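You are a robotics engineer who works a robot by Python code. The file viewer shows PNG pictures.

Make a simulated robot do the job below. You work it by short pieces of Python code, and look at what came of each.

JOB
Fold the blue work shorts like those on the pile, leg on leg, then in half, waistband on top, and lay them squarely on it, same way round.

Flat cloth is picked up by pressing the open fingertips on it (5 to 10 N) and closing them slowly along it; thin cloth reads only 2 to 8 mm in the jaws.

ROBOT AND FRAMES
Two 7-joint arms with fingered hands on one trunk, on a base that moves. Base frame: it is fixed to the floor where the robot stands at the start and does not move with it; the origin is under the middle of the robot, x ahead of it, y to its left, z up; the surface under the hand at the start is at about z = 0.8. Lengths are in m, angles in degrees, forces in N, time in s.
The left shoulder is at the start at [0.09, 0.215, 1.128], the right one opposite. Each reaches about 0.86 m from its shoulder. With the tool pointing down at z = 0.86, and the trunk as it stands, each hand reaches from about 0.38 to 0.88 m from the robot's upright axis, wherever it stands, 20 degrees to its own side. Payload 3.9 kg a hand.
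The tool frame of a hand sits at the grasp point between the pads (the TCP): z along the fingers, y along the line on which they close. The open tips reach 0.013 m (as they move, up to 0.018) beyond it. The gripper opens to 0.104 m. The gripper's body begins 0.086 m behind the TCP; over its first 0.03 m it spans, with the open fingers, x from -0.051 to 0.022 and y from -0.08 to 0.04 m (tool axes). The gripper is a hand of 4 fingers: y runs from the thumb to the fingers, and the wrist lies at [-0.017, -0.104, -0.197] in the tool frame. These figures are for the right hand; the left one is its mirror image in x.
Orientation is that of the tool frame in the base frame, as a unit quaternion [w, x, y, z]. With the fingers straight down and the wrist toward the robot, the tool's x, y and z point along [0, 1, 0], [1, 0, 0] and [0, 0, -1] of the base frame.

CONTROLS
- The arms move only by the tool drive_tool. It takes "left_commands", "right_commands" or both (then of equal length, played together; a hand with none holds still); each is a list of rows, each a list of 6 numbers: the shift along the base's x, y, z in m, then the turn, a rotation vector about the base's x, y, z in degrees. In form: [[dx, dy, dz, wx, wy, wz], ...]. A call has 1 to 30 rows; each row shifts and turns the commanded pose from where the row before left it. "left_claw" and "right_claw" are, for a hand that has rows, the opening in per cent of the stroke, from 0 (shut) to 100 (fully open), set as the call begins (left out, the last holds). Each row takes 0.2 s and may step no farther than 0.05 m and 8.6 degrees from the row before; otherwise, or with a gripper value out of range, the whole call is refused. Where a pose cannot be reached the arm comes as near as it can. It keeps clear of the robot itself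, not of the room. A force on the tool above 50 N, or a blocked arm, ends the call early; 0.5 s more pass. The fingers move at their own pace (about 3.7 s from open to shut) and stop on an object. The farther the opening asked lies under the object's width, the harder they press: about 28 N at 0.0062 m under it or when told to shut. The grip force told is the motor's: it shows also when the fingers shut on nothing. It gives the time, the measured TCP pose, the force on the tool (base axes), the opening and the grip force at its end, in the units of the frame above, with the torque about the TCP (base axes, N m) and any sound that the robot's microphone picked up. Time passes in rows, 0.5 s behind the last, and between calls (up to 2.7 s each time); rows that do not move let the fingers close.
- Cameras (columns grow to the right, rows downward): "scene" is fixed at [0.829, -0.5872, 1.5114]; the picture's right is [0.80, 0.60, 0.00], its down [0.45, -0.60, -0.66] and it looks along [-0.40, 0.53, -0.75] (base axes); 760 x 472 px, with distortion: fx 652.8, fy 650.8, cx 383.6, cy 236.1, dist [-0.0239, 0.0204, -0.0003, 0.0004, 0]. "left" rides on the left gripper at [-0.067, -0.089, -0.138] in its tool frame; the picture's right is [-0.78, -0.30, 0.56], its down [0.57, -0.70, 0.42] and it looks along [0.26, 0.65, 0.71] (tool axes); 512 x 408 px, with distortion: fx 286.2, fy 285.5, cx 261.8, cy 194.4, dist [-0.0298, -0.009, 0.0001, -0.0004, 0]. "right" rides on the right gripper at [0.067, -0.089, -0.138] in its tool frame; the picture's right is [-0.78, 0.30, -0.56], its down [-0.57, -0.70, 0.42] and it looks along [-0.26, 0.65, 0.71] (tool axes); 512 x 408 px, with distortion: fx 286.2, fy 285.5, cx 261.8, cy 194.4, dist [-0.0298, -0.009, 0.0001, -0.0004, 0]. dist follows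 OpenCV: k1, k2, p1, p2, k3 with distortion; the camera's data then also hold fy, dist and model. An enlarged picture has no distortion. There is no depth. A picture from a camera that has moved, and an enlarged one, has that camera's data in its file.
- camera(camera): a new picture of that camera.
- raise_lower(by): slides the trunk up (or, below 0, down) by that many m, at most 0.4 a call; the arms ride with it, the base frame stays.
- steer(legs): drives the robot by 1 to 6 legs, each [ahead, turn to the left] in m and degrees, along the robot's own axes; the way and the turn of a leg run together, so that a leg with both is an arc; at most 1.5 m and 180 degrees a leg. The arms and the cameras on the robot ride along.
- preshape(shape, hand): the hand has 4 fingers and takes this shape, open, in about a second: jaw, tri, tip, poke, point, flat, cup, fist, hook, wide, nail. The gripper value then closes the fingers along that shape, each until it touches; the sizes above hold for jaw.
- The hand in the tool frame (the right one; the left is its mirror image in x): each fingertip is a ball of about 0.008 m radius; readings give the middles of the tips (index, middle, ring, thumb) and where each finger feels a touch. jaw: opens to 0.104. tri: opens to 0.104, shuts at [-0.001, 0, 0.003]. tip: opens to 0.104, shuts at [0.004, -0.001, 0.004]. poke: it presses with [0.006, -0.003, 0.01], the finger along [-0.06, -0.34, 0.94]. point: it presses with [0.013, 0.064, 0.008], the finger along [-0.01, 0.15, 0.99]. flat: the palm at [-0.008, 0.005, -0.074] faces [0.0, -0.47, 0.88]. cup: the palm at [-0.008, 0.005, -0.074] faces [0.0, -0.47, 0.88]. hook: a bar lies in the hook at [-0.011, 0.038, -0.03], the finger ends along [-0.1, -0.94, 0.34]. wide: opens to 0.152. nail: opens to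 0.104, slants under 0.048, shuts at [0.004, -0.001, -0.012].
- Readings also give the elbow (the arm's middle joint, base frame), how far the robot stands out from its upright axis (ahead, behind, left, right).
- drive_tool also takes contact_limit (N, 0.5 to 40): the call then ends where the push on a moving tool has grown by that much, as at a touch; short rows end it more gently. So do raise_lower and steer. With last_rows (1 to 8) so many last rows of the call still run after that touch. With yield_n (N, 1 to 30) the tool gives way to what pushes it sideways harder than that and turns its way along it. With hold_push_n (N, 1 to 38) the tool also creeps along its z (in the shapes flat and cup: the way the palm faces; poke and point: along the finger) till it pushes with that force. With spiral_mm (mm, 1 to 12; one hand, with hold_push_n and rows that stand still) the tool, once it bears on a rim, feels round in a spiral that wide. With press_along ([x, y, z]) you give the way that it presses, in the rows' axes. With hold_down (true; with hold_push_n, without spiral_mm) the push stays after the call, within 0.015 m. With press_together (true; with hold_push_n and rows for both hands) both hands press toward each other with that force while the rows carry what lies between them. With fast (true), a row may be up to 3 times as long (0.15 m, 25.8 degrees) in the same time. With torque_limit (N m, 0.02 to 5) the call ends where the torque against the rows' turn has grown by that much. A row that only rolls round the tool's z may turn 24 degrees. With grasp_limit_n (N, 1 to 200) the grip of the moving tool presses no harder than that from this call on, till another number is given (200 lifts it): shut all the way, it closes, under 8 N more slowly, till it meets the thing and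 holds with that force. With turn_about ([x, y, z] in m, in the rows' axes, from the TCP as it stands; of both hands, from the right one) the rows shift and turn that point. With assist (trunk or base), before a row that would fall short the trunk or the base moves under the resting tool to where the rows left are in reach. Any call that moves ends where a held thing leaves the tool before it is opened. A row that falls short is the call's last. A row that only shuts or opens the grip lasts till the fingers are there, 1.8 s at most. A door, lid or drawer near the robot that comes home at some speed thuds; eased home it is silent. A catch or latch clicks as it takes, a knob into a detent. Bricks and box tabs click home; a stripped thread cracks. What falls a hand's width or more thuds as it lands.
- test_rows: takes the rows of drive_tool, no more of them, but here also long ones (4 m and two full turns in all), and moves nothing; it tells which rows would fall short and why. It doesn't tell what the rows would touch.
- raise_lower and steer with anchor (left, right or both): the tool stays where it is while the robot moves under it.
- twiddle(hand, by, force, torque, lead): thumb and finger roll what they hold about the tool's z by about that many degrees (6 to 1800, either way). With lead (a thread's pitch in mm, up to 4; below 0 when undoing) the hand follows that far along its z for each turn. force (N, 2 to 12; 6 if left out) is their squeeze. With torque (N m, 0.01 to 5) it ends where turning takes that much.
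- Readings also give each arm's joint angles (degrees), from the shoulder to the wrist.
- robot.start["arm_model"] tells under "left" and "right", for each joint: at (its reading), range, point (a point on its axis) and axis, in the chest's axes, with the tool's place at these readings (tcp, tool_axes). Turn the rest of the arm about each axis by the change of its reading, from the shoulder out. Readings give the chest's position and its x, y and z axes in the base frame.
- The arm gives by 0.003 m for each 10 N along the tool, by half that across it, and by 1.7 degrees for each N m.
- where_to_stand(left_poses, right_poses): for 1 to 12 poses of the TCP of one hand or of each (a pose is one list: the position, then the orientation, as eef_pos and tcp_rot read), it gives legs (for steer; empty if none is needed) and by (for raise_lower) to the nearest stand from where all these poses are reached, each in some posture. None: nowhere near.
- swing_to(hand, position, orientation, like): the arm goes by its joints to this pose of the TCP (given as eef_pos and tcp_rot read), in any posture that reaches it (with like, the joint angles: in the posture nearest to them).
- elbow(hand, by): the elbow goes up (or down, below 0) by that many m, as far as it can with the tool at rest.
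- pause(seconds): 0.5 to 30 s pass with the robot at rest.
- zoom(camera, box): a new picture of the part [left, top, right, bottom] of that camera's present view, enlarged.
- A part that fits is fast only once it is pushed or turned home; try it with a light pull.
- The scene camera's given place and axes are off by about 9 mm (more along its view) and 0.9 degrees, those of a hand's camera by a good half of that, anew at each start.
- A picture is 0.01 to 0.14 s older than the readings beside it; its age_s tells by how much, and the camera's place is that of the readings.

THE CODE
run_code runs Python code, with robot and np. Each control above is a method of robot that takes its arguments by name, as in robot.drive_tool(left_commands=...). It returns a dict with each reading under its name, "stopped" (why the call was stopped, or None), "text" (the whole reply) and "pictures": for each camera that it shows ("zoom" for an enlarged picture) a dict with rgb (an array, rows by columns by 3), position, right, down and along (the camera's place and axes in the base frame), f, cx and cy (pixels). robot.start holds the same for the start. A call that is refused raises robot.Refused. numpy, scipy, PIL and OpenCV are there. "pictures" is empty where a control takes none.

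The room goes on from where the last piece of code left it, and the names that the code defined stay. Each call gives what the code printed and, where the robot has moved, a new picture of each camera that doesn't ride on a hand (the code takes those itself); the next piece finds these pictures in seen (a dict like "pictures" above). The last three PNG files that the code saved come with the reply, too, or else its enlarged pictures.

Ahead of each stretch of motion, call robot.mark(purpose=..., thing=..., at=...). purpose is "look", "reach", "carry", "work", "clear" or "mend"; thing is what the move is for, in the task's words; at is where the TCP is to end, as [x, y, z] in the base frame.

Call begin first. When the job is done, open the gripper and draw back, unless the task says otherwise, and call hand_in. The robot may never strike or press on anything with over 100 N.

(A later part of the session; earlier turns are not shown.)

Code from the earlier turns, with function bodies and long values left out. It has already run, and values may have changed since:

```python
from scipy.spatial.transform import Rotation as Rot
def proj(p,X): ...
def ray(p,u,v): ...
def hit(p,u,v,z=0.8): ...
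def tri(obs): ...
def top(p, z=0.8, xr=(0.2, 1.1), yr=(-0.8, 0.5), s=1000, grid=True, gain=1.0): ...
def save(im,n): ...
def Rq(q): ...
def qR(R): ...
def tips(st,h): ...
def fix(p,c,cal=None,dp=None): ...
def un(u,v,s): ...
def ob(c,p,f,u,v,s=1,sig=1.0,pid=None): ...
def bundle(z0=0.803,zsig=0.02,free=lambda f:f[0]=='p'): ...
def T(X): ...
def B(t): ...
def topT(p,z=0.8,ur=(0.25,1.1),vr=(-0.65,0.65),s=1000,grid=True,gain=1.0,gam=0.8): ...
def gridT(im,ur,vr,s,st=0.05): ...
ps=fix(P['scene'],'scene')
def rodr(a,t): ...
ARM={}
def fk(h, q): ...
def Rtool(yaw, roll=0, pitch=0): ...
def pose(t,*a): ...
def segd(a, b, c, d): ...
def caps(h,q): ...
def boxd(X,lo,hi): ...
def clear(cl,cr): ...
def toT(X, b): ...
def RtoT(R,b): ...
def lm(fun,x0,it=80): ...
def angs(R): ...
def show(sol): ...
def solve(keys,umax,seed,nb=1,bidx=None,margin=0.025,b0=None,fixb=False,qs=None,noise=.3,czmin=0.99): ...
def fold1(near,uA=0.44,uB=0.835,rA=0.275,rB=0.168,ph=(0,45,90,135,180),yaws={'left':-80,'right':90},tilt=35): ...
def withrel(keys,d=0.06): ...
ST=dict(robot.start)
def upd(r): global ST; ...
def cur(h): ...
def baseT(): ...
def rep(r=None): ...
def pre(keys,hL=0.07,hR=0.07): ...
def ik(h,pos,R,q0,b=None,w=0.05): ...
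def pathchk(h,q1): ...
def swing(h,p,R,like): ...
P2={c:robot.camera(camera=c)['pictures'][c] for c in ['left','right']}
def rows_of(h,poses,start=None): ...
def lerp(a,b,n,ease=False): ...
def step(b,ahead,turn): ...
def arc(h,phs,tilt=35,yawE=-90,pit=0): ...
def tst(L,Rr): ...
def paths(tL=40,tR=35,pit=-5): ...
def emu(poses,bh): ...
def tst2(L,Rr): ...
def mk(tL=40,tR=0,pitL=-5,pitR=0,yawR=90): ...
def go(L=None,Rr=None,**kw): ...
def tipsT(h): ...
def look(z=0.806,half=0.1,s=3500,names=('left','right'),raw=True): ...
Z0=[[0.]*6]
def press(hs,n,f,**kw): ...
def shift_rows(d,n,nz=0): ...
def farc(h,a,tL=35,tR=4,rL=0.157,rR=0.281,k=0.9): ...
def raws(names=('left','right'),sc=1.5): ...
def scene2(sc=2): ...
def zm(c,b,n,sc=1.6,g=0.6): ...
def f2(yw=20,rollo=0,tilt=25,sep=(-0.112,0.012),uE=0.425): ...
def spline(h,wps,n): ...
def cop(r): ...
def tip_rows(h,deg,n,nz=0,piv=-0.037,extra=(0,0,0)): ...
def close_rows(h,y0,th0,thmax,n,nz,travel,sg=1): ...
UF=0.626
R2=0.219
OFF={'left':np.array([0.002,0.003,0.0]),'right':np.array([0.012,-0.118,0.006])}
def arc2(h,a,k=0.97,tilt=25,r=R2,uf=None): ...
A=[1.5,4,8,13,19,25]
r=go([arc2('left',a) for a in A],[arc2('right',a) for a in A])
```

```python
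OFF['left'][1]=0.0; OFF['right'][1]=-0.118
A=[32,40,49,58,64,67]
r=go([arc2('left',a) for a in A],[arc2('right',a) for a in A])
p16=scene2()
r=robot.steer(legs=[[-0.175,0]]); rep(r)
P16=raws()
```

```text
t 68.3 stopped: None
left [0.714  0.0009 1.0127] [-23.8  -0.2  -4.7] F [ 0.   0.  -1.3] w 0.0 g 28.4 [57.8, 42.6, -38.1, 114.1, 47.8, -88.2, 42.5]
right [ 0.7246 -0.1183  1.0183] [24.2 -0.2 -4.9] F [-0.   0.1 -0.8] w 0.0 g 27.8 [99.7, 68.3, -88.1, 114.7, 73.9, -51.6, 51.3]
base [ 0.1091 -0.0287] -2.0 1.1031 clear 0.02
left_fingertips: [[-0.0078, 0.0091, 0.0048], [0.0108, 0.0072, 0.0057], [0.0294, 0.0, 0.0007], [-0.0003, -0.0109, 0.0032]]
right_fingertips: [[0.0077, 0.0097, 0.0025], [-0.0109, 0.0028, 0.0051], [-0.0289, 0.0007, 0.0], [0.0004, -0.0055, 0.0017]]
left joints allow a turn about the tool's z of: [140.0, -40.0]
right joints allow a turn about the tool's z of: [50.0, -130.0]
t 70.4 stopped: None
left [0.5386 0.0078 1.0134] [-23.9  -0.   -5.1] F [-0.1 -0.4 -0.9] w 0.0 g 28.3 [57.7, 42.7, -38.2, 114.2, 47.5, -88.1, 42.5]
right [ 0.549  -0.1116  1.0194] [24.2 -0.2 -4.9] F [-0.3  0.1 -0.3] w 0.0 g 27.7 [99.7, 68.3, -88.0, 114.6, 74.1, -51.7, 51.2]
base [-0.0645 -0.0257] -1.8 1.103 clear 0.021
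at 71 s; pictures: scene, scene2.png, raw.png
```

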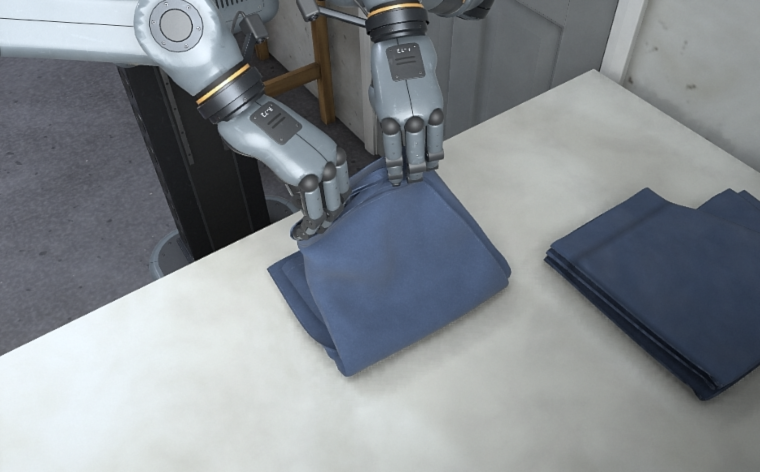

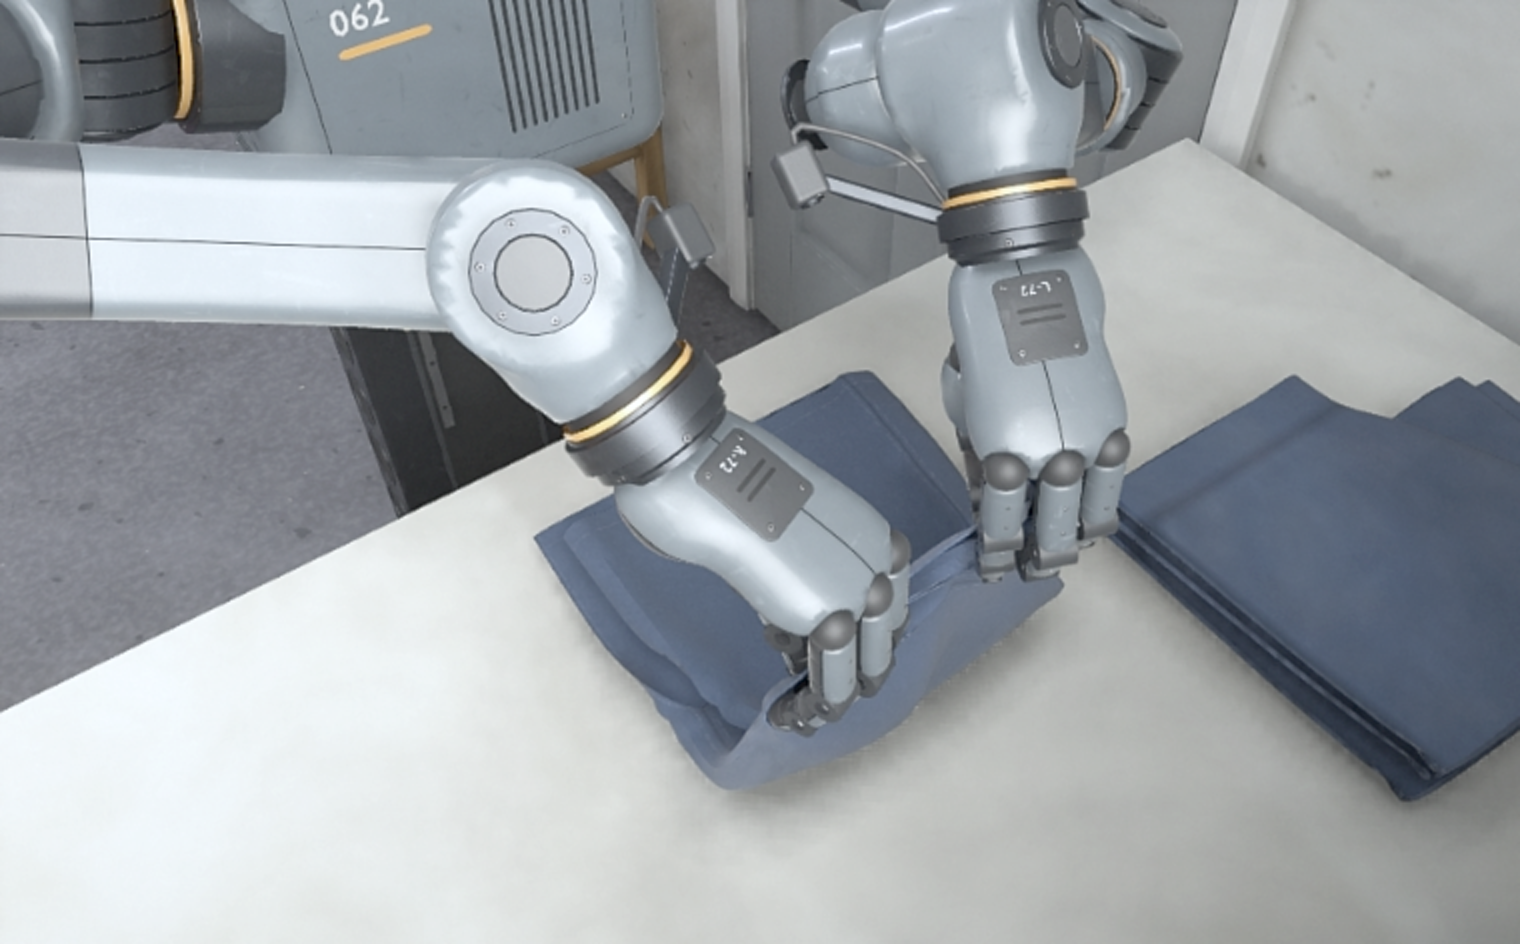

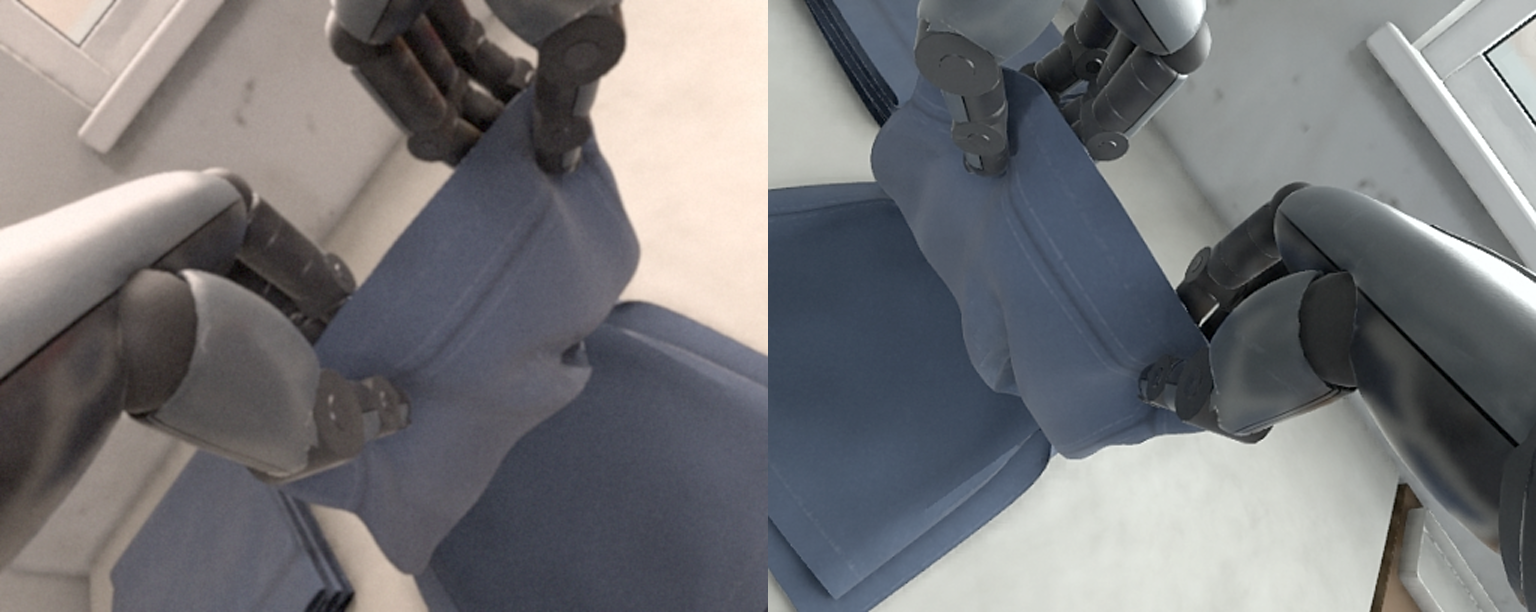

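```python
for u,v in [(348,376),(508,285),(430,331)]: print(T(hit(ps,u,v,0.812)))
OFF['left'][1]=0.004; OFF['right'][1]=-0.114
A=[118,126,135,144,153,161,168,172]
L=[arc2('left',a,r=0.214) for a in A];Rr=[arc2('right',a,r=0.214) for a in A]
print(tst2(L,Rr))
r=go(L,Rr)
P17=raws(); p17=scene2()
save(topT(fix(p17,'scene'),z=0.812,ur=(0.3,0.7),vr=(-0.25,0.25),s=2200),'t_scene.png')
```

```text
[ 0.6255 -0.13    0.812 ]
[0.6353 0.118  0.812 ]
[ 0.6321 -0.0107  0.812 ]
every row is in reach
Traceback (most recent call last):
  File "code46", line 6, in <module>
    r=go(L,Rr)
  File "code24", line 6, in go
    r=robot.drive_tool(**kw); rep(r)
Refused: row 1 steps farther than a row can; nothing moved
at 71 s; pictures: scene
```

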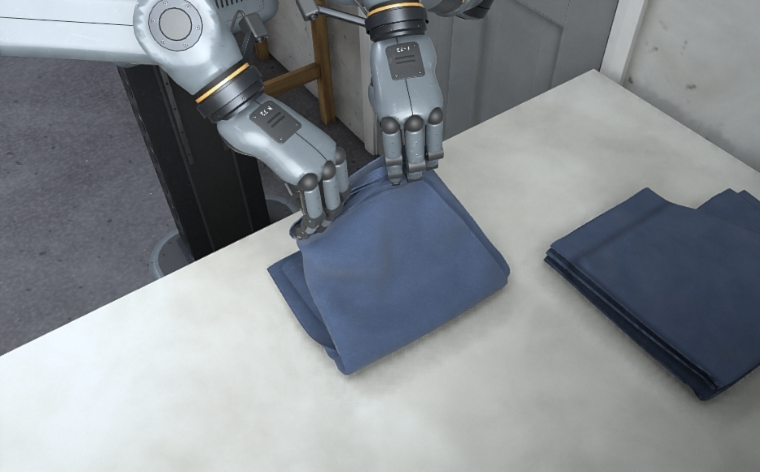

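```python
def ret(h,poses,p0,p1):
    sg=1 if h=='right' else -1; n=len(poses)
    return [(p,Rtool(24*sg,0,p0+(p1-p0)*(i+1)/n)) for i,(p,R) in enumerate(poses)]
L=ret('left',L,-5,-25);Rr=ret('right',Rr,-5,-25)
print(tst2(L,Rr))
r=go(L,Rr)
P17=raws(); p17=scene2()
save(topT(fix(p17,'scene'),z=0.812,ur=(0.3,0.7),vr=(-0.25,0.25),s=2200),'t_scene.png')
```

```text
every row is in reach
t 72.9 stopped: None
left [0.4161 0.004  0.8539] [-24.1  -0.1 -24.9] F [0.  0.  0.2] w 0.0 g 27.6 [26.4, 50.4, -62.8, 136.4, -11.4, -72.3, 61.5]
right [ 0.427  -0.1138  0.859 ] [ 23.8   0.  -24.7] F [ 0.2 -0.6 -0.3] w 0.0 g 28.4 [66.8, 74.0, -99.0, 138.6, -8.1, -58.2, 92.4]
base [-0.0644 -0.0258] -1.8 1.1036 clear 0.019
left_fingertips: [[-0.008, 0.0099, 0.0046], [0.0102, 0.0086, 0.0059], [0.0294, 0.0, 0.0007], [-0.0001, -0.0103, 0.0028]]
right_fingertips: [[0.0077, 0.0097, 0.0025], [-0.0109, 0.0028, 0.0051], [-0.0289, 0.0007, 0.0], [0.0004, -0.0055, 0.0017]]
left joints allow a turn about the tool's z of: [240.0, -40.0]
right joints allow a turn about the tool's z of: [70.0, -70.0]
at 73 s; pictures: scene, raw.png, scene2.png, t_scene.png
```

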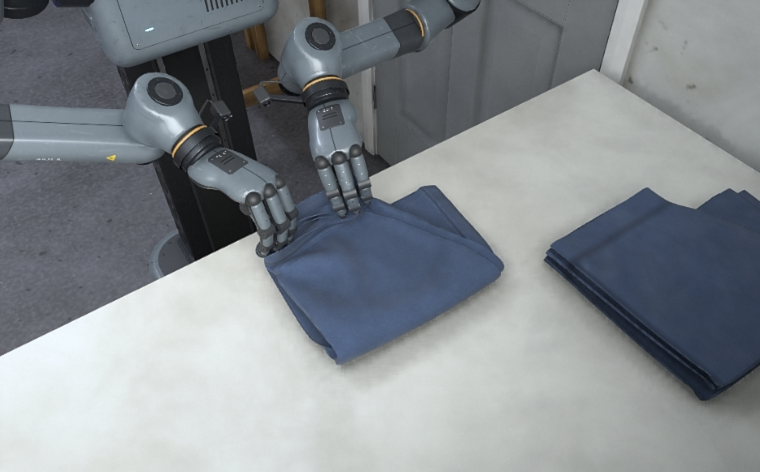

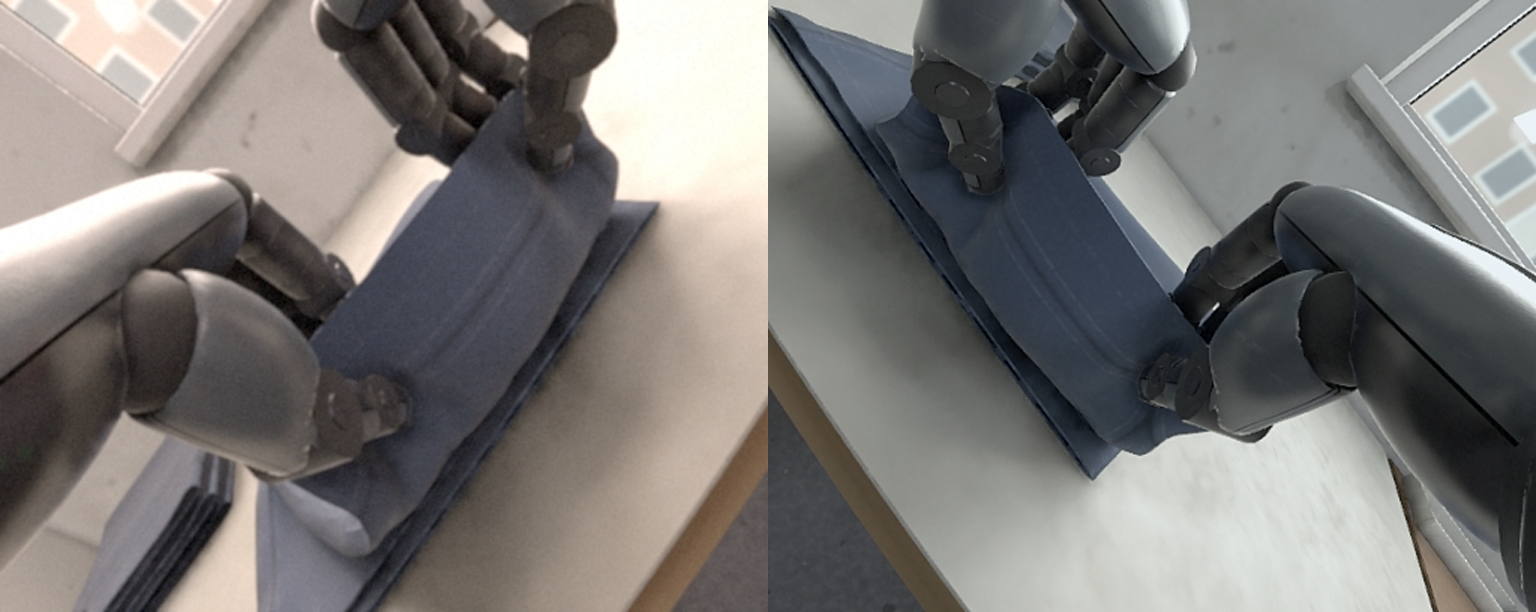

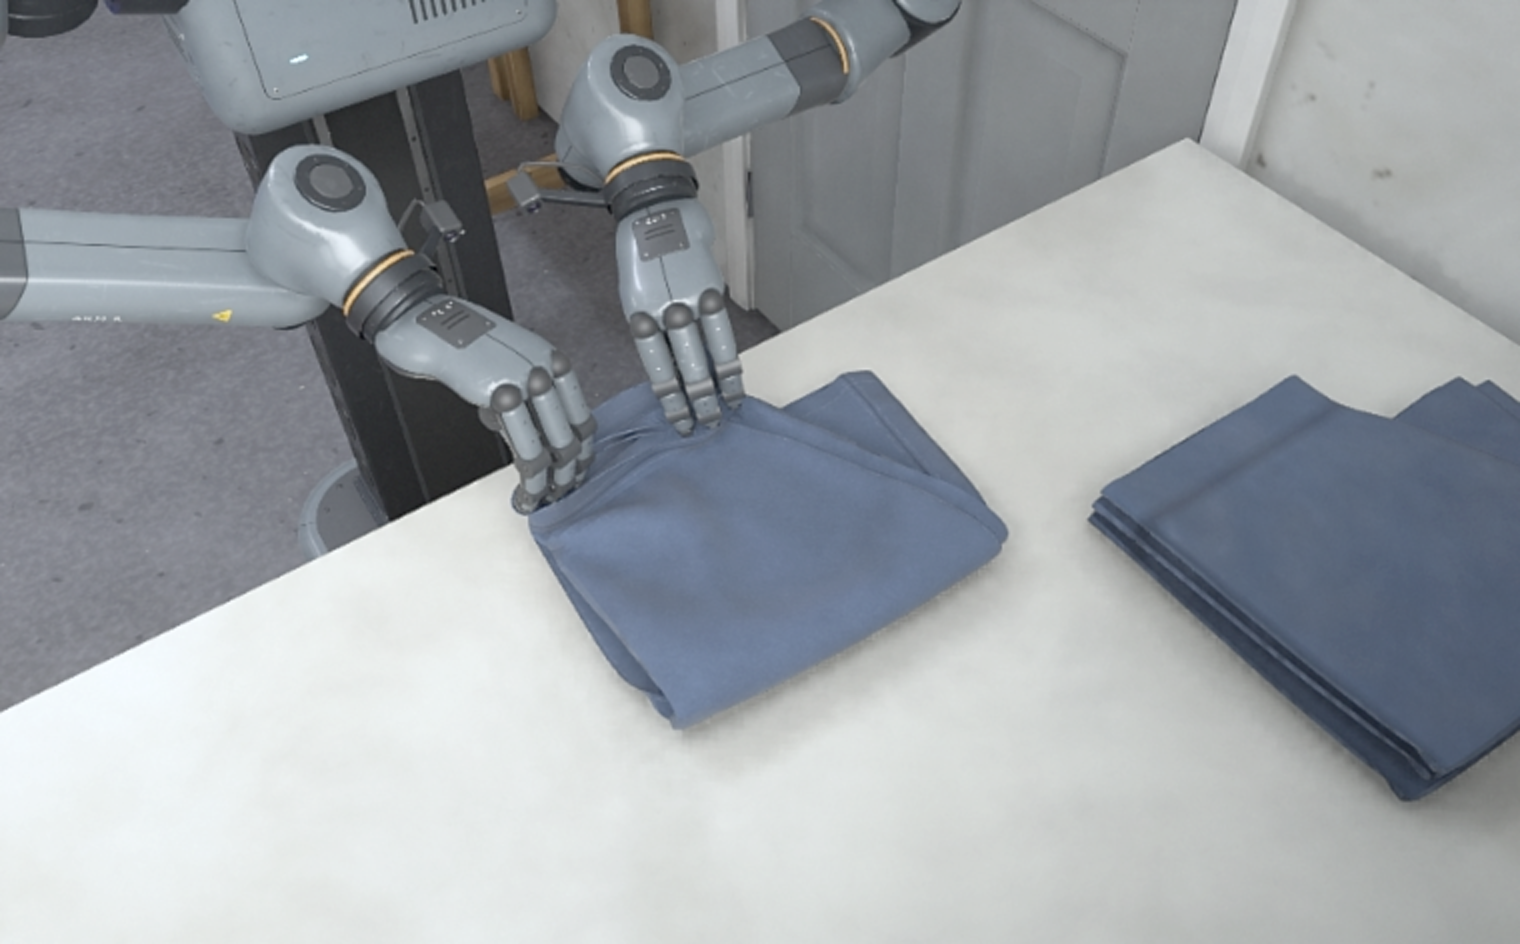

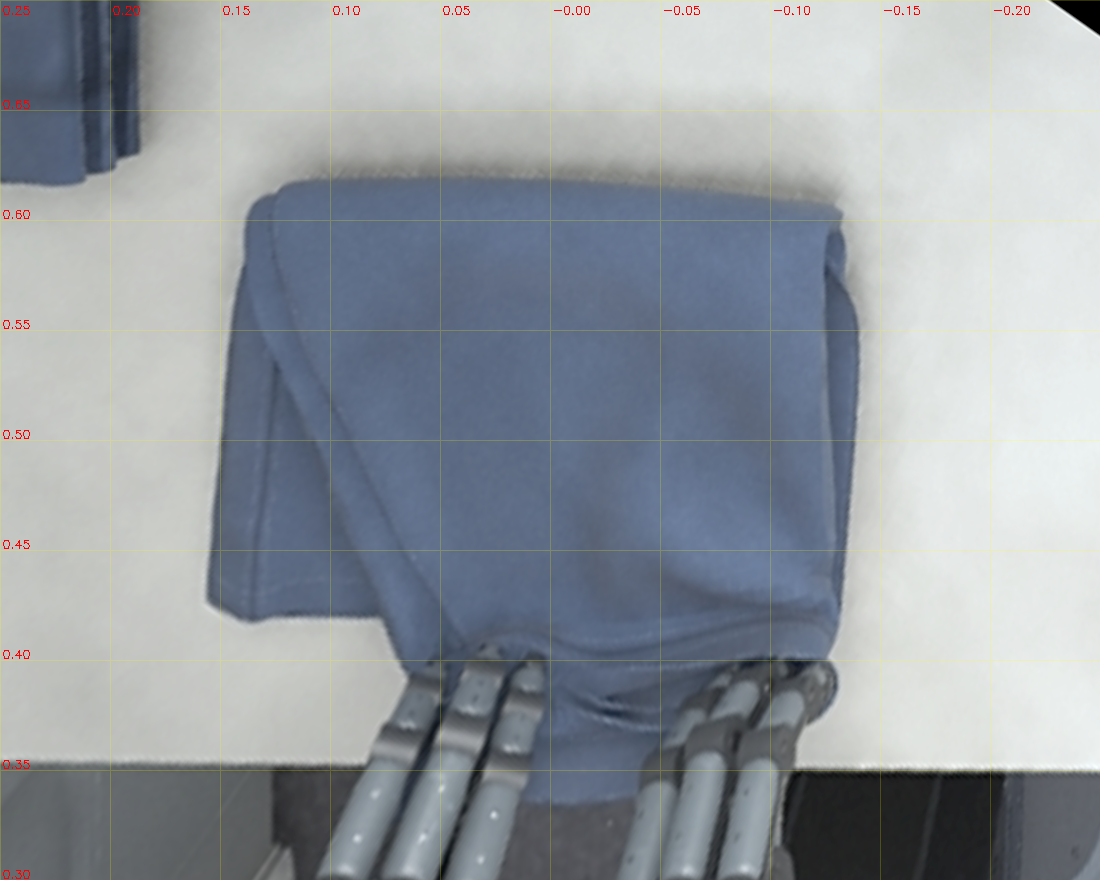

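```python
du=[-0.001,-0.003,-0.004,-0.006,-0.011,-0.019,-0.030,-0.043,-0.056,-0.066,-0.072]
zz=[0.845,0.837,0.834,0.833,0.832,0.831,0.830,0.830,0.831,0.838,0.855]
pt=[-26,-27,-27,-25,-21,-16,-11,-7,-5,-4,-3]
pl=cur('left')[0];prr=cur('right')[0]
L=[(np.array([pl[0]+d,pl[1],z]),Rtool(-24,0,a)) for d,z,a in zip(du,zz,pt)]
Rr=[(np.array([prr[0]+d,prr[1],z+0.004]),Rtool(24,0,a)) for d,z,a in zip(du,zz,pt)]
t=tst2(L,Rr); print(t)
if t.startswith('every'):
    r=go(L[:2],Rr[:2])
    robot.mark(purpose='clear',thing='blue work shorts: let go of the waistband and sweep it flat',at=list(map(float,B(Rr[-1][0]))))
    r=go(L[2:],Rr[2:],left_claw=30,right_claw=30)
    P18=raws(); p18=scene2()
    save(topT(fix(p18,'scene'),z=0.812,ur=(0.3,0.7),vr=(-0.25,0.25),s=2200),'t_scene.png')
```

```text
every row is in reach
t 73.7 stopped: None
left [0.4135 0.0031 0.8376] [-24.  -0. -27.] F [0.1 0.1 1. ] w 0.0 g 28.0 [24.0, 49.9, -64.9, 134.2, -17.9, -69.8, 63.3]
right [ 0.424  -0.1141  0.8417] [ 24.5   0.1 -27.3] F [-0.3 -0.5  0.4] w 0.0 g 28.1 [62.9, 72.3, -100.0, 136.3, -16.0, -58.7, 94.4]
base [-0.0644 -0.0258] -1.8 1.1035 clear 0.019
left_fingertips: [[-0.008, 0.0099, 0.0046], [0.0102, 0.0086, 0.0059], [0.0294, 0.0, 0.0007], [-0.0001, -0.0103, 0.0028]]
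right_fingertips: [[0.0077, 0.0097, 0.0025], [-0.0109, 0.0028, 0.0051], [-0.0289, 0.0007, 0.0], [0.0013, -0.0052, 0.0025]]
left joints allow a turn about the tool's z of: [250.0, -40.0]
right joints allow a turn about the tool's z of: [80.0, -210.0]
t 78.1 stopped: None
left [0.345  0.0049 0.8542] [-24.3  -0.2  -3.1] F [-0.2 -0.2 -0.1] w 0.0317 g 0.0 [14.5, 32.8, -47.9, 143.9, 7.3, -94.5, 42.4]
right [ 0.3556 -0.1137  0.859 ] [23.7 -0.2 -3.2] F [ 0.1 -0.5 -0.2] w 0.0308 g 0.1 [1.9, 13.5, -33.8, 142.4, 2.5, -97.3, 14.4]
base [-0.0644 -0.0258] -1.8 1.1026 clear 0.02
left_fingertips: [[-0.0094, 0.0226, 0.0038], [0.0118, 0.0237, 0.0035], [0.0316, 0.0245, -0.0006], [0.0003, -0.0237, 0.0029]]
right_fingertips: [[0.0086, 0.0225, 0.0044], [-0.0112, 0.0229, 0.0036], [-0.032, 0.0236, -0.0002], [0.0002, -0.0253, 0.0032]]
left joints allow a turn about the tool's z of: [230.0, -30.0]
right joints allow a turn about the tool's z of: [30.0, -240.0]
at 78 s; pictures: scene, raw.png, scene2.png, t_scene.png
```

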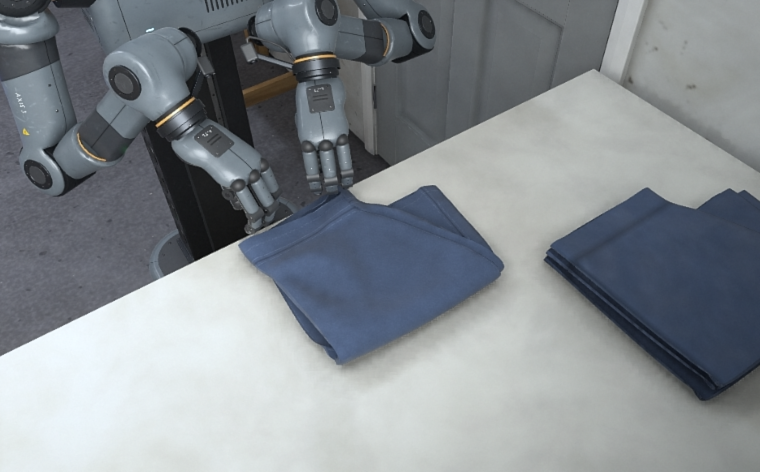

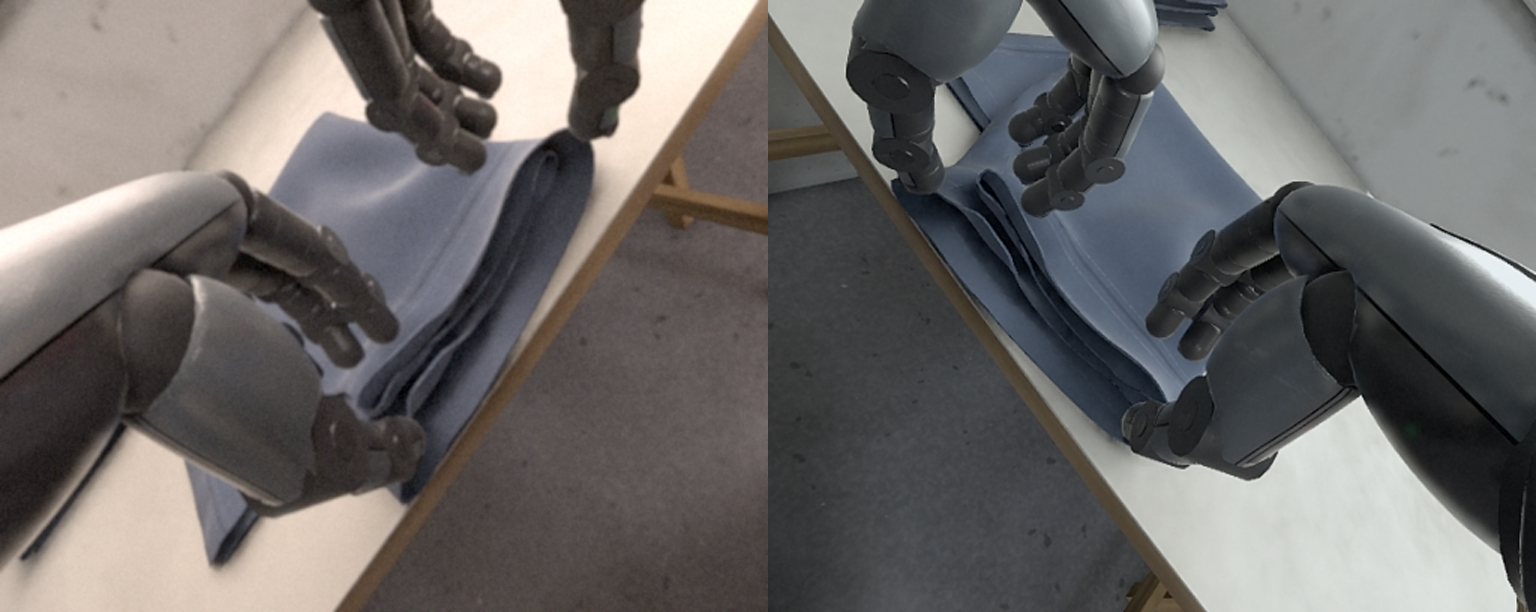

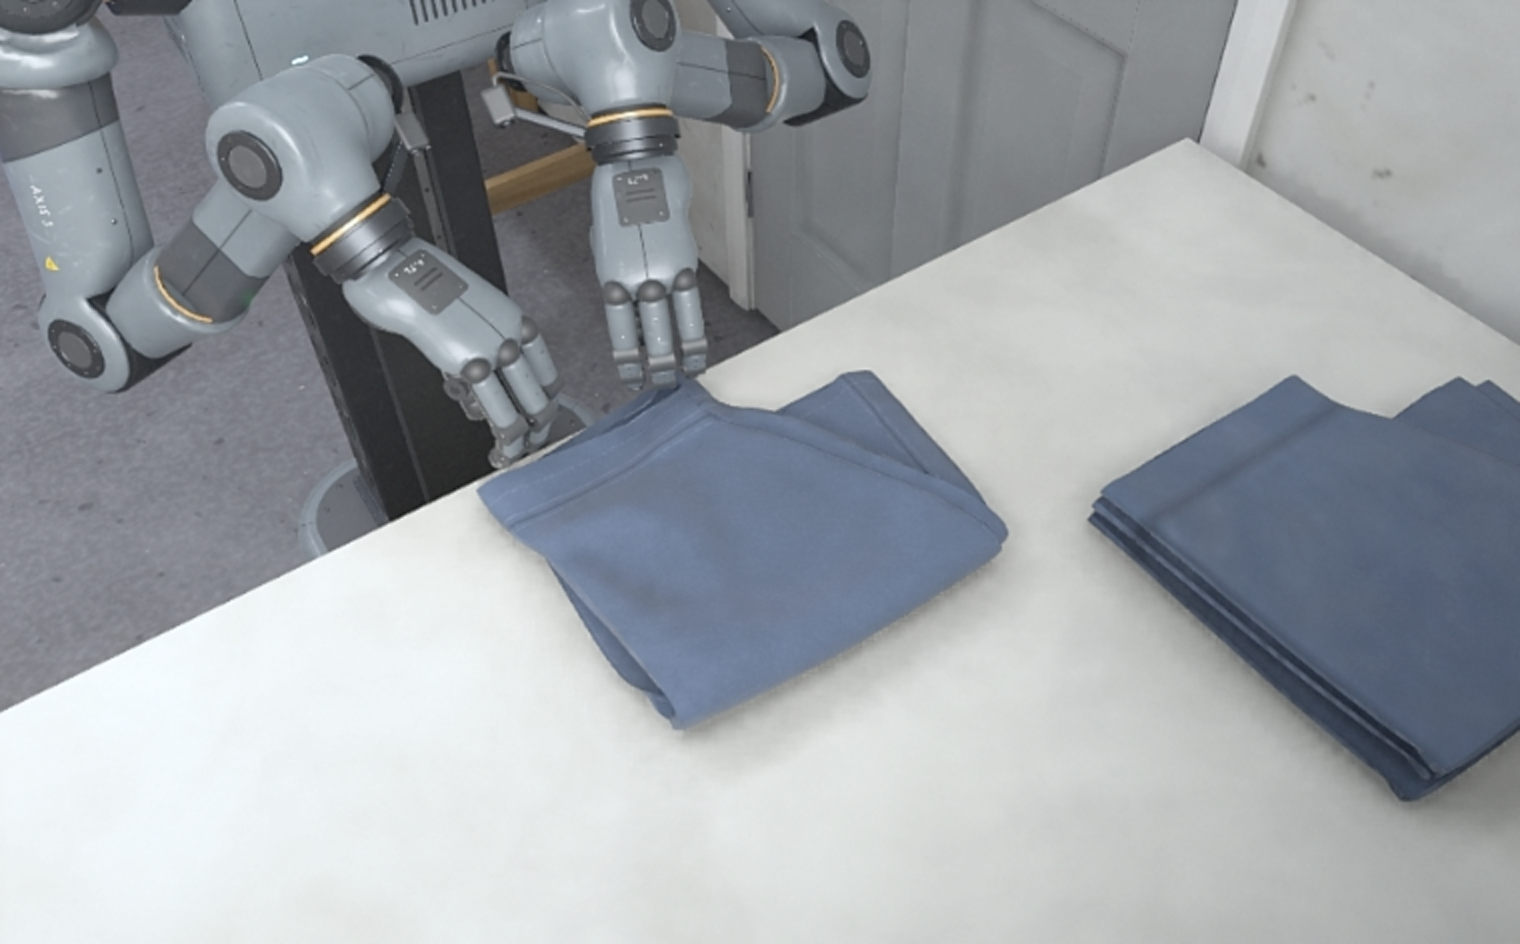

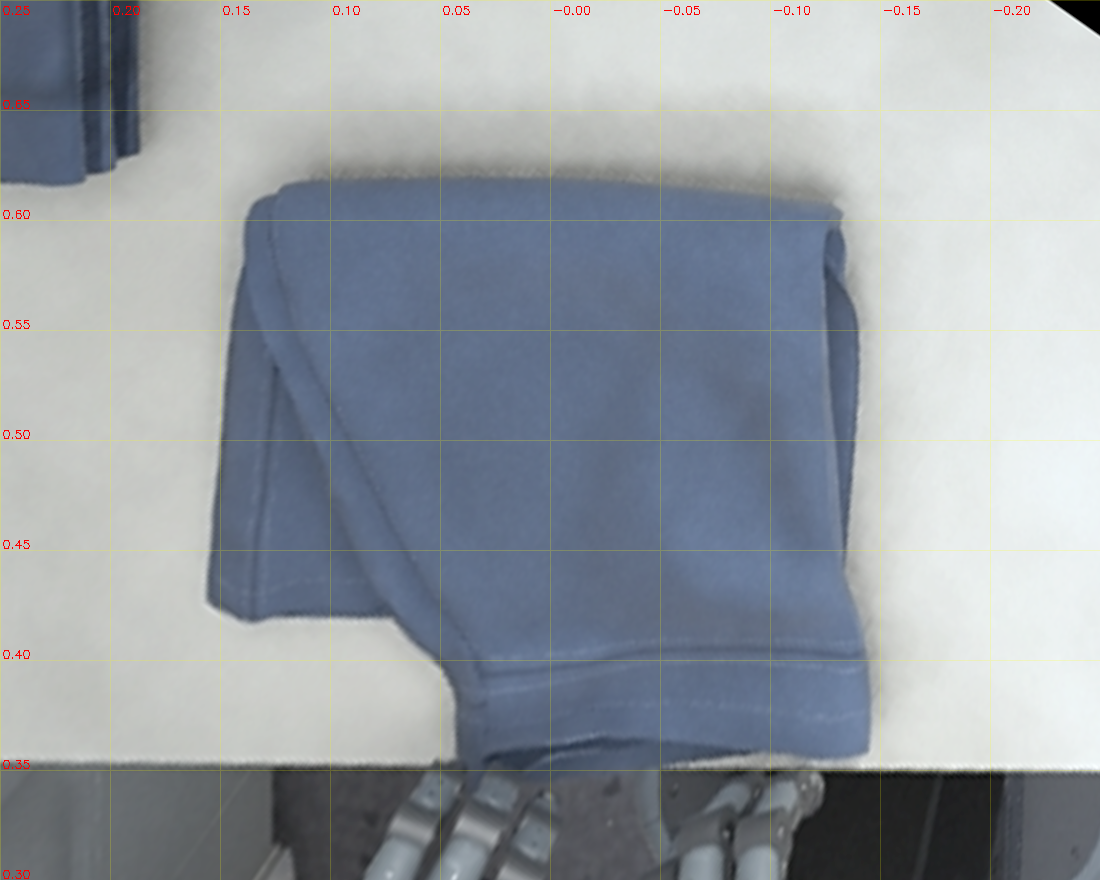

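```python
print(T(ST['left_elbow']),T(ST['right_elbow']))
DU,DV=0.285,0.343
gL=(np.array([0.598,0.088,0.818]),Rtool(-12,0,6)); gR=(np.array([0.598,-0.082,0.818]),Rtool(12,0,6))
def carry_keys():
    out={'left':[],'right':[]}
    for h,g in [('left',gL),('right',gR)]:
        sg=1 if h=='right' else -1
        for u,z,pt in [(0.61,1.05,-10),(0.70,0.98,-5),(0.80,0.90,0),(0.865,0.855,6),(0.92,0.865,0)]:
            out[h].append((np.array([u,g[0][1]+DV,z]),Rtool(12*sg,0,pt)))
    return out
CK=carry_keys()
b=baseT()
for legs in [[(0.28,30)],[(0,12),(0.29,20)],[(0,25),(0.3,0)],[(0,35),(0.31,-15)],[(0,45),(0.35,-35)]]:
    bh=b.copy()
    for l in legs: bh=step(bh,*l)
    el=[]
    for p,R in CK['left']:
        q,e=ik('left',p,R,[62,35,-45,80,50,-65,25],b=bh); el.append(toT(fk('left',np.radians(q))[0][3],bh).round(2).tolist())
    pre=lambda h,g:[(cur(h)[0]+[0.1,0,0.08],g[1]),(g[0]+[0,0,0.1],g[1]),g,(g[0]+[0,0,0.25],g[1])]
    print(legs,bh[:2].round(3),np.degrees(bh[2]).round(),tst2(pre('left',gL)+emu(CK['left'],bh),pre('right',gR)+emu(CK['right'],bh))); print('   left elbow',el)
```

```text
[0.1137 0.3282 0.8621] [ 0.0319 -0.3     0.8189]
[(0.28, 30)] [0.205 0.037] 28.0 left : row 9 (row 9: is stretched; short by 0.048 m and 5.0 
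   left elbow [[0.21, 0.54, 1.01], [0.27, 0.53, 1.03], [0.36, 0.48, 1.02], [0.45, 0.38, 1.07], [0.46, 0.36, 1.09]]
[(0, 12), (0.29, 20)] [0.206 0.074] 30.0 left : row 9 (row 9: is stretched; short by 0.043 m and 5.0 
   left elbow [[0.22, 0.58, 1.02], [0.28, 0.56, 1.02], [0.36, 0.51, 1.02], [0.44, 0.41, 1.06], [0.46, 0.38, 1.09]]
[(0, 25), (0.3, 0)] [0.211 0.092] 23.0 every row is in reach
   left elbow [[0.25, 0.59, 0.98], [0.29, 0.59, 1.02], [0.37, 0.55, 1.01], [0.44, 0.48, 1.03], [0.47, 0.43, 1.05]]
[(0, 35), (0.31, -15)] [0.214 0.108] 18.0 every row is in reach
   left elbow [[0.34, 0.52, 0.91], [0.3, 0.61, 1.01], [0.38, 0.57, 1.01], [0.44, 0.52, 1.02], [0.47, 0.48, 1.03]]
[(0, 45), (0.35, -35)] [0.246 0.124] 8.0 left : row 5, 6 (row 5: joint 4, 6 at its end (1 is at the shoulder); short by 0.061 m and
   left elbow [[0.54, 0.49, 1.02], [0.35, 0.58, 0.93], [0.39, 0.61, 1.01], [0.46, 0.57, 1.0], [0.48, 0.55, 1.01]]
at 78 s; pictures: scene
```

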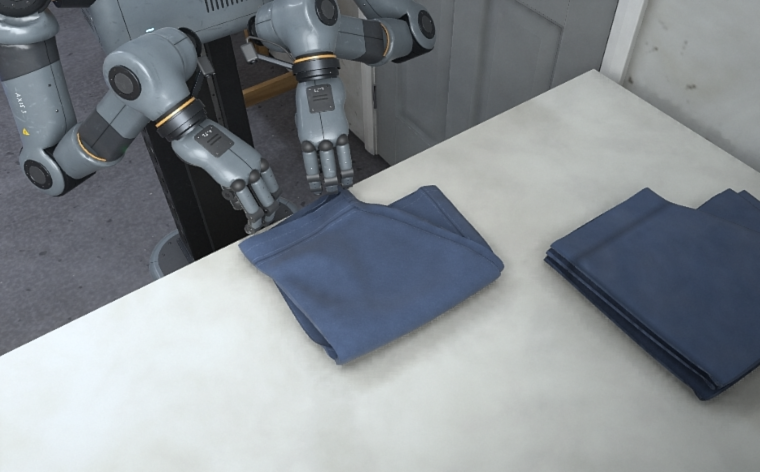

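```python
YL,YR=4,26
def Rg(yaw,tip=0,pitch=0): return Rtool(yaw,0,pitch)*Rot.from_euler('x',tip,degrees=True)
gL=(np.array([0.598,0.080,0.818]),Rg(YL,6)); gR=(np.array([0.598,-0.070,0.818]),Rg(YR,6))
def worst_elbow(p,R,bh):
    S=toT(np.array([0.07,0.2225,0.0]),bh); Wp=p+R.apply([0.0168,-0.1045,-0.1966]); d=np.linalg.norm(Wp-S); a,c=0.291,0.35
    x=(d*d+a*a-c*c)/(2*d); rr=np.sqrt(max(a*a-x*x,0)); e=(Wp-S)/d
    return round(S[1]+x*e[1]+rr*np.sqrt(1-e[1]**2),3),round(d,3)
def ck(h,lst):
    g=gL if h=='left' else gR; y=YL if h=='left' else YR; dv=-0.001 if h=='left' else -0.011
    return [(np.array([u,g[0][1]+dv+DV,z]),Rg(y,0,pt)) for u,z,pt in lst]
ph1=[(0.60,1.06,-5),(0.68,0.99,0),(0.74,0.94,0)]; ph2=[(0.74,0.94,0),(0.80,0.89,3),(0.865,0.855,6),(0.91,0.865,0)]
pre=lambda h,g:[(cur(h)[0]+[0.1,0,0.08],g[1]),(g[0]+[0,0,0.1],g[1]),g,(g[0]+[0,0,0.25],g[1])]
for l1,l2 in [((0.13,25),(0.16,0)),((0.15,22),(0.15,0)),((0.15,26),(0.17,-8)),((0.12,22),(0.18,0)),((0.14,20),(0.16,0))]:
    b1=step(b,*l1); b2=step(b1,*l2)
    print(l1,l2,b1[:2].round(3),b2[:2].round(3),np.degrees(b2[2]).round(),tst2(pre('left',gL)+emu(ck('left',ph1),b1)+emu(ck('left',ph2),b2),pre('right',gR)+emu(ck('right',ph1),b1)+emu(ck('right',ph2),b2)))
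    print('    ',[tuple(map(float,worst_elbow(p,R,b1))) for p,R in ck('left',ph1)],[tuple(map(float,worst_elbow(p,R,b2))) for p,R in ck('left',ph2)])
```

```text
(0.13, 25) (0.16, 0) [ 0.062 -0.002] [0.209 0.061] 23.0 every row is in reach
     [(0.496, 0.504), (0.448, 0.578), (0.378, 0.63)] [(0.557, 0.471), (0.521, 0.537), (0.448, 0.612), (0.398, 0.635)]
(0.15, 22) (0.15, 0) [ 0.083 -0.002] [0.224 0.05 ] 20.0 every row is in reach
     [(0.508, 0.475), (0.473, 0.548), (0.428, 0.598)] [(0.557, 0.449), (0.528, 0.515), (0.471, 0.589), (0.442, 0.612)]
(0.15, 26) (0.17, -8) [0.082 0.003] [0.241 0.062] 16.0 every row is in reach
     [(0.506, 0.489), (0.464, 0.563), (0.41, 0.614)] [(0.577, 0.413), (0.555, 0.479), (0.511, 0.553), (0.491, 0.576)]
(0.12, 22) (0.18, 0) [ 0.053 -0.007] [0.222 0.055] 20.0 every row is in reach
     [(0.494, 0.503), (0.447, 0.577), (0.38, 0.628)] [(0.562, 0.448), (0.532, 0.514), (0.475, 0.589), (0.445, 0.612)]
(0.14, 20) (0.16, 0) [ 0.074 -0.006] [0.226 0.044] 18.0 every row is in reach
     [(0.504, 0.478), (0.468, 0.55), (0.423, 0.601)] [(0.555, 0.441), (0.529, 0.507), (0.476, 0.581), (0.45, 0.604)]
at 78 s; pictures: scene
```

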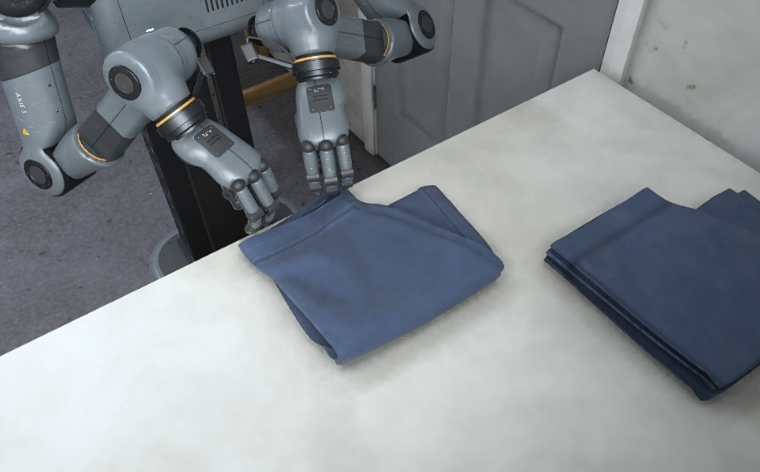

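```python
p2=fix(P2['right'],'right')
for u,v in [(832-768,160),(955-768,165)]:
    X=T(hit(p2,*un(u,v,1.5),0.22))[:2]-[0.0517,0.0152]; a=np.radians(44); print('column corner in robot axes',np.cos(a)*X[0]-np.sin(a)*X[1],np.sin(a)*X[0]+np.cos(a)*X[1])
b2=step(step(b,0.2,0),0.095,22); print(b2)
ph=[(0.60,1.08,-5),(0.68,0.99,0),(0.74,0.94,0),(0.80,0.89,3),(0.86,0.855,3),(0.905,0.865,-12)]
pre=lambda h,g:[(cur(h)[0]+[0.1,0,0.08],g[1]),(g[0]+[0,0,0.1],g[1]),g,(g[0]+[-0.15,0,0.24],g[1])]
print(tst2(pre('left',gL)+emu(ck('left',ph),b2),pre('right',gR)+emu(ck('right',ph),b2)))
print([tuple(map(float,worst_elbow(p,R,b2))) for p,R in ck('left',ph)])
hL=(np.array([0.598,0.080,0.868]),gL[1]); hR=(np.array([0.603,-0.072,0.868]),gR[1])
L=spline('left',[(np.array([0.37,0.012,0.895]),Rtool(-20)),(np.array([0.52,0.06,0.905]),Rg(-3,4)),hL],13)
Rr=spline('right',[(np.array([0.38,-0.11,0.895]),Rtool(24)),(np.array([0.525,-0.085,0.905]),Rg(26,4)),hR],13)
print(tst2(L,Rr))
```

```text
column corner in robot axes -0.06007927352763119 -0.10555747006174848
column corner in robot axes -0.06578458059494309 0.12721437698138532
[ 0.2288 -0.017   0.3526  1.1026]
every row is in reach
[(0.505, 0.376), (0.506, 0.425), (0.497, 0.471), (0.471, 0.533), (0.428, 0.59), (0.43, 0.588)]
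every row is in reach
at 78 s; pictures: scene
```

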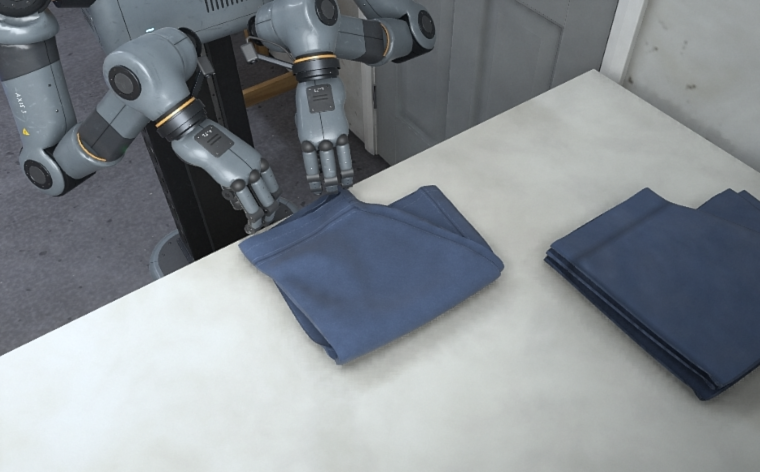

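```python
robot.mark(purpose='reach',thing='folded blue work shorts, closed fold edge',at=list(map(float,B(gR[0]))))
r=go(L[:8],Rr[:8],left_claw=52,right_claw=52); el=[T(ST[h+'_elbow']) for h in ARM]; print(el)
if all(e[0]<0.19 or e[2]>0.88 for e in el):
    r=go(L[8:],Rr[8:]); print([T(ST[h+'_elbow']) for h in ARM])
P19=look(z=0.815)
```

```text
t 81.0 stopped: None
left [0.4978 0.0526 0.9042] [-4.9  0.3  3.7] F [0. 0. 0.] w 0.0531 g 0.0 [34.4, 24.8, -29.6, 117.7, 20.8, -104.3, 44.4]
right [ 0.5085 -0.0879  0.9044] [26.  -1.4  3.5] F [-0.  -0.3 -0.2] w 0.0517 g 0.1 [36.6, 15.6, -24.9, 110.4, 26.9, -98.9, 18.7]
base [-0.0644 -0.0258] -1.8 1.1026 clear 0.006
left_fingertips: [[-0.01, 0.0354, 0.0038], [0.0111, 0.0353, 0.003], [0.0328, 0.0353, -0.0009], [0.0002, -0.0361, 0.0039]]
right_fingertips: [[0.0099, 0.0351, 0.0042], [-0.011, 0.0343, 0.004], [-0.0323, 0.0357, 0.0], [0.0001, -0.0358, 0.0032]]
left joints allow a turn about the tool's z of: [220.0, -20.0]
right joints allow a turn about the tool's z of: [20.0, -190.0]
[array([0.2124, 0.2789, 0.8999]), array([ 0.2027, -0.2983,  0.8939])]
t 83.0 stopped: None
left [0.5983 0.0803 0.8681] [ 4.  -0.1  5.8] F [-0.2 -0.2  0.2] w 0.0531 g 0.0 [43.0, 23.0, -28.8, 92.3, 20.7, -93.8, 44.3]
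right [ 0.6028 -0.0719  0.8683] [25.9 -2.7  5.5] F [ 0.1 -0.3 -0.1] w 0.0517 g 0.1 [49.1, 12.5, -26.5, 82.1, 29.5, -86.2, 13.4]
base [-0.0644 -0.0258] -1.8 1.1026 clear 0.006
left_fingertips: [[-0.01, 0.0354, 0.0038], [0.0111, 0.0353, 0.003], [0.0328, 0.0353, -0.0009], [0.0002, -0.0361, 0.0039]]
right_fingertips: [[0.0099, 0.0351, 0.0042], [-0.011, 0.0343, 0.004], [-0.0323, 0.0357, 0.0], [0.0001, -0.0358, 0.0032]]
left joints allow a turn about the tool's z of: [110.0, -20.0]
right joints allow a turn about the tool's z of: [20.0, -70.0]
[array([0.246 , 0.2595, 0.9278]), array([ 0.248 , -0.2689,  0.9381])]
at 83 s; pictures: scene, tops.png, raw.png
```

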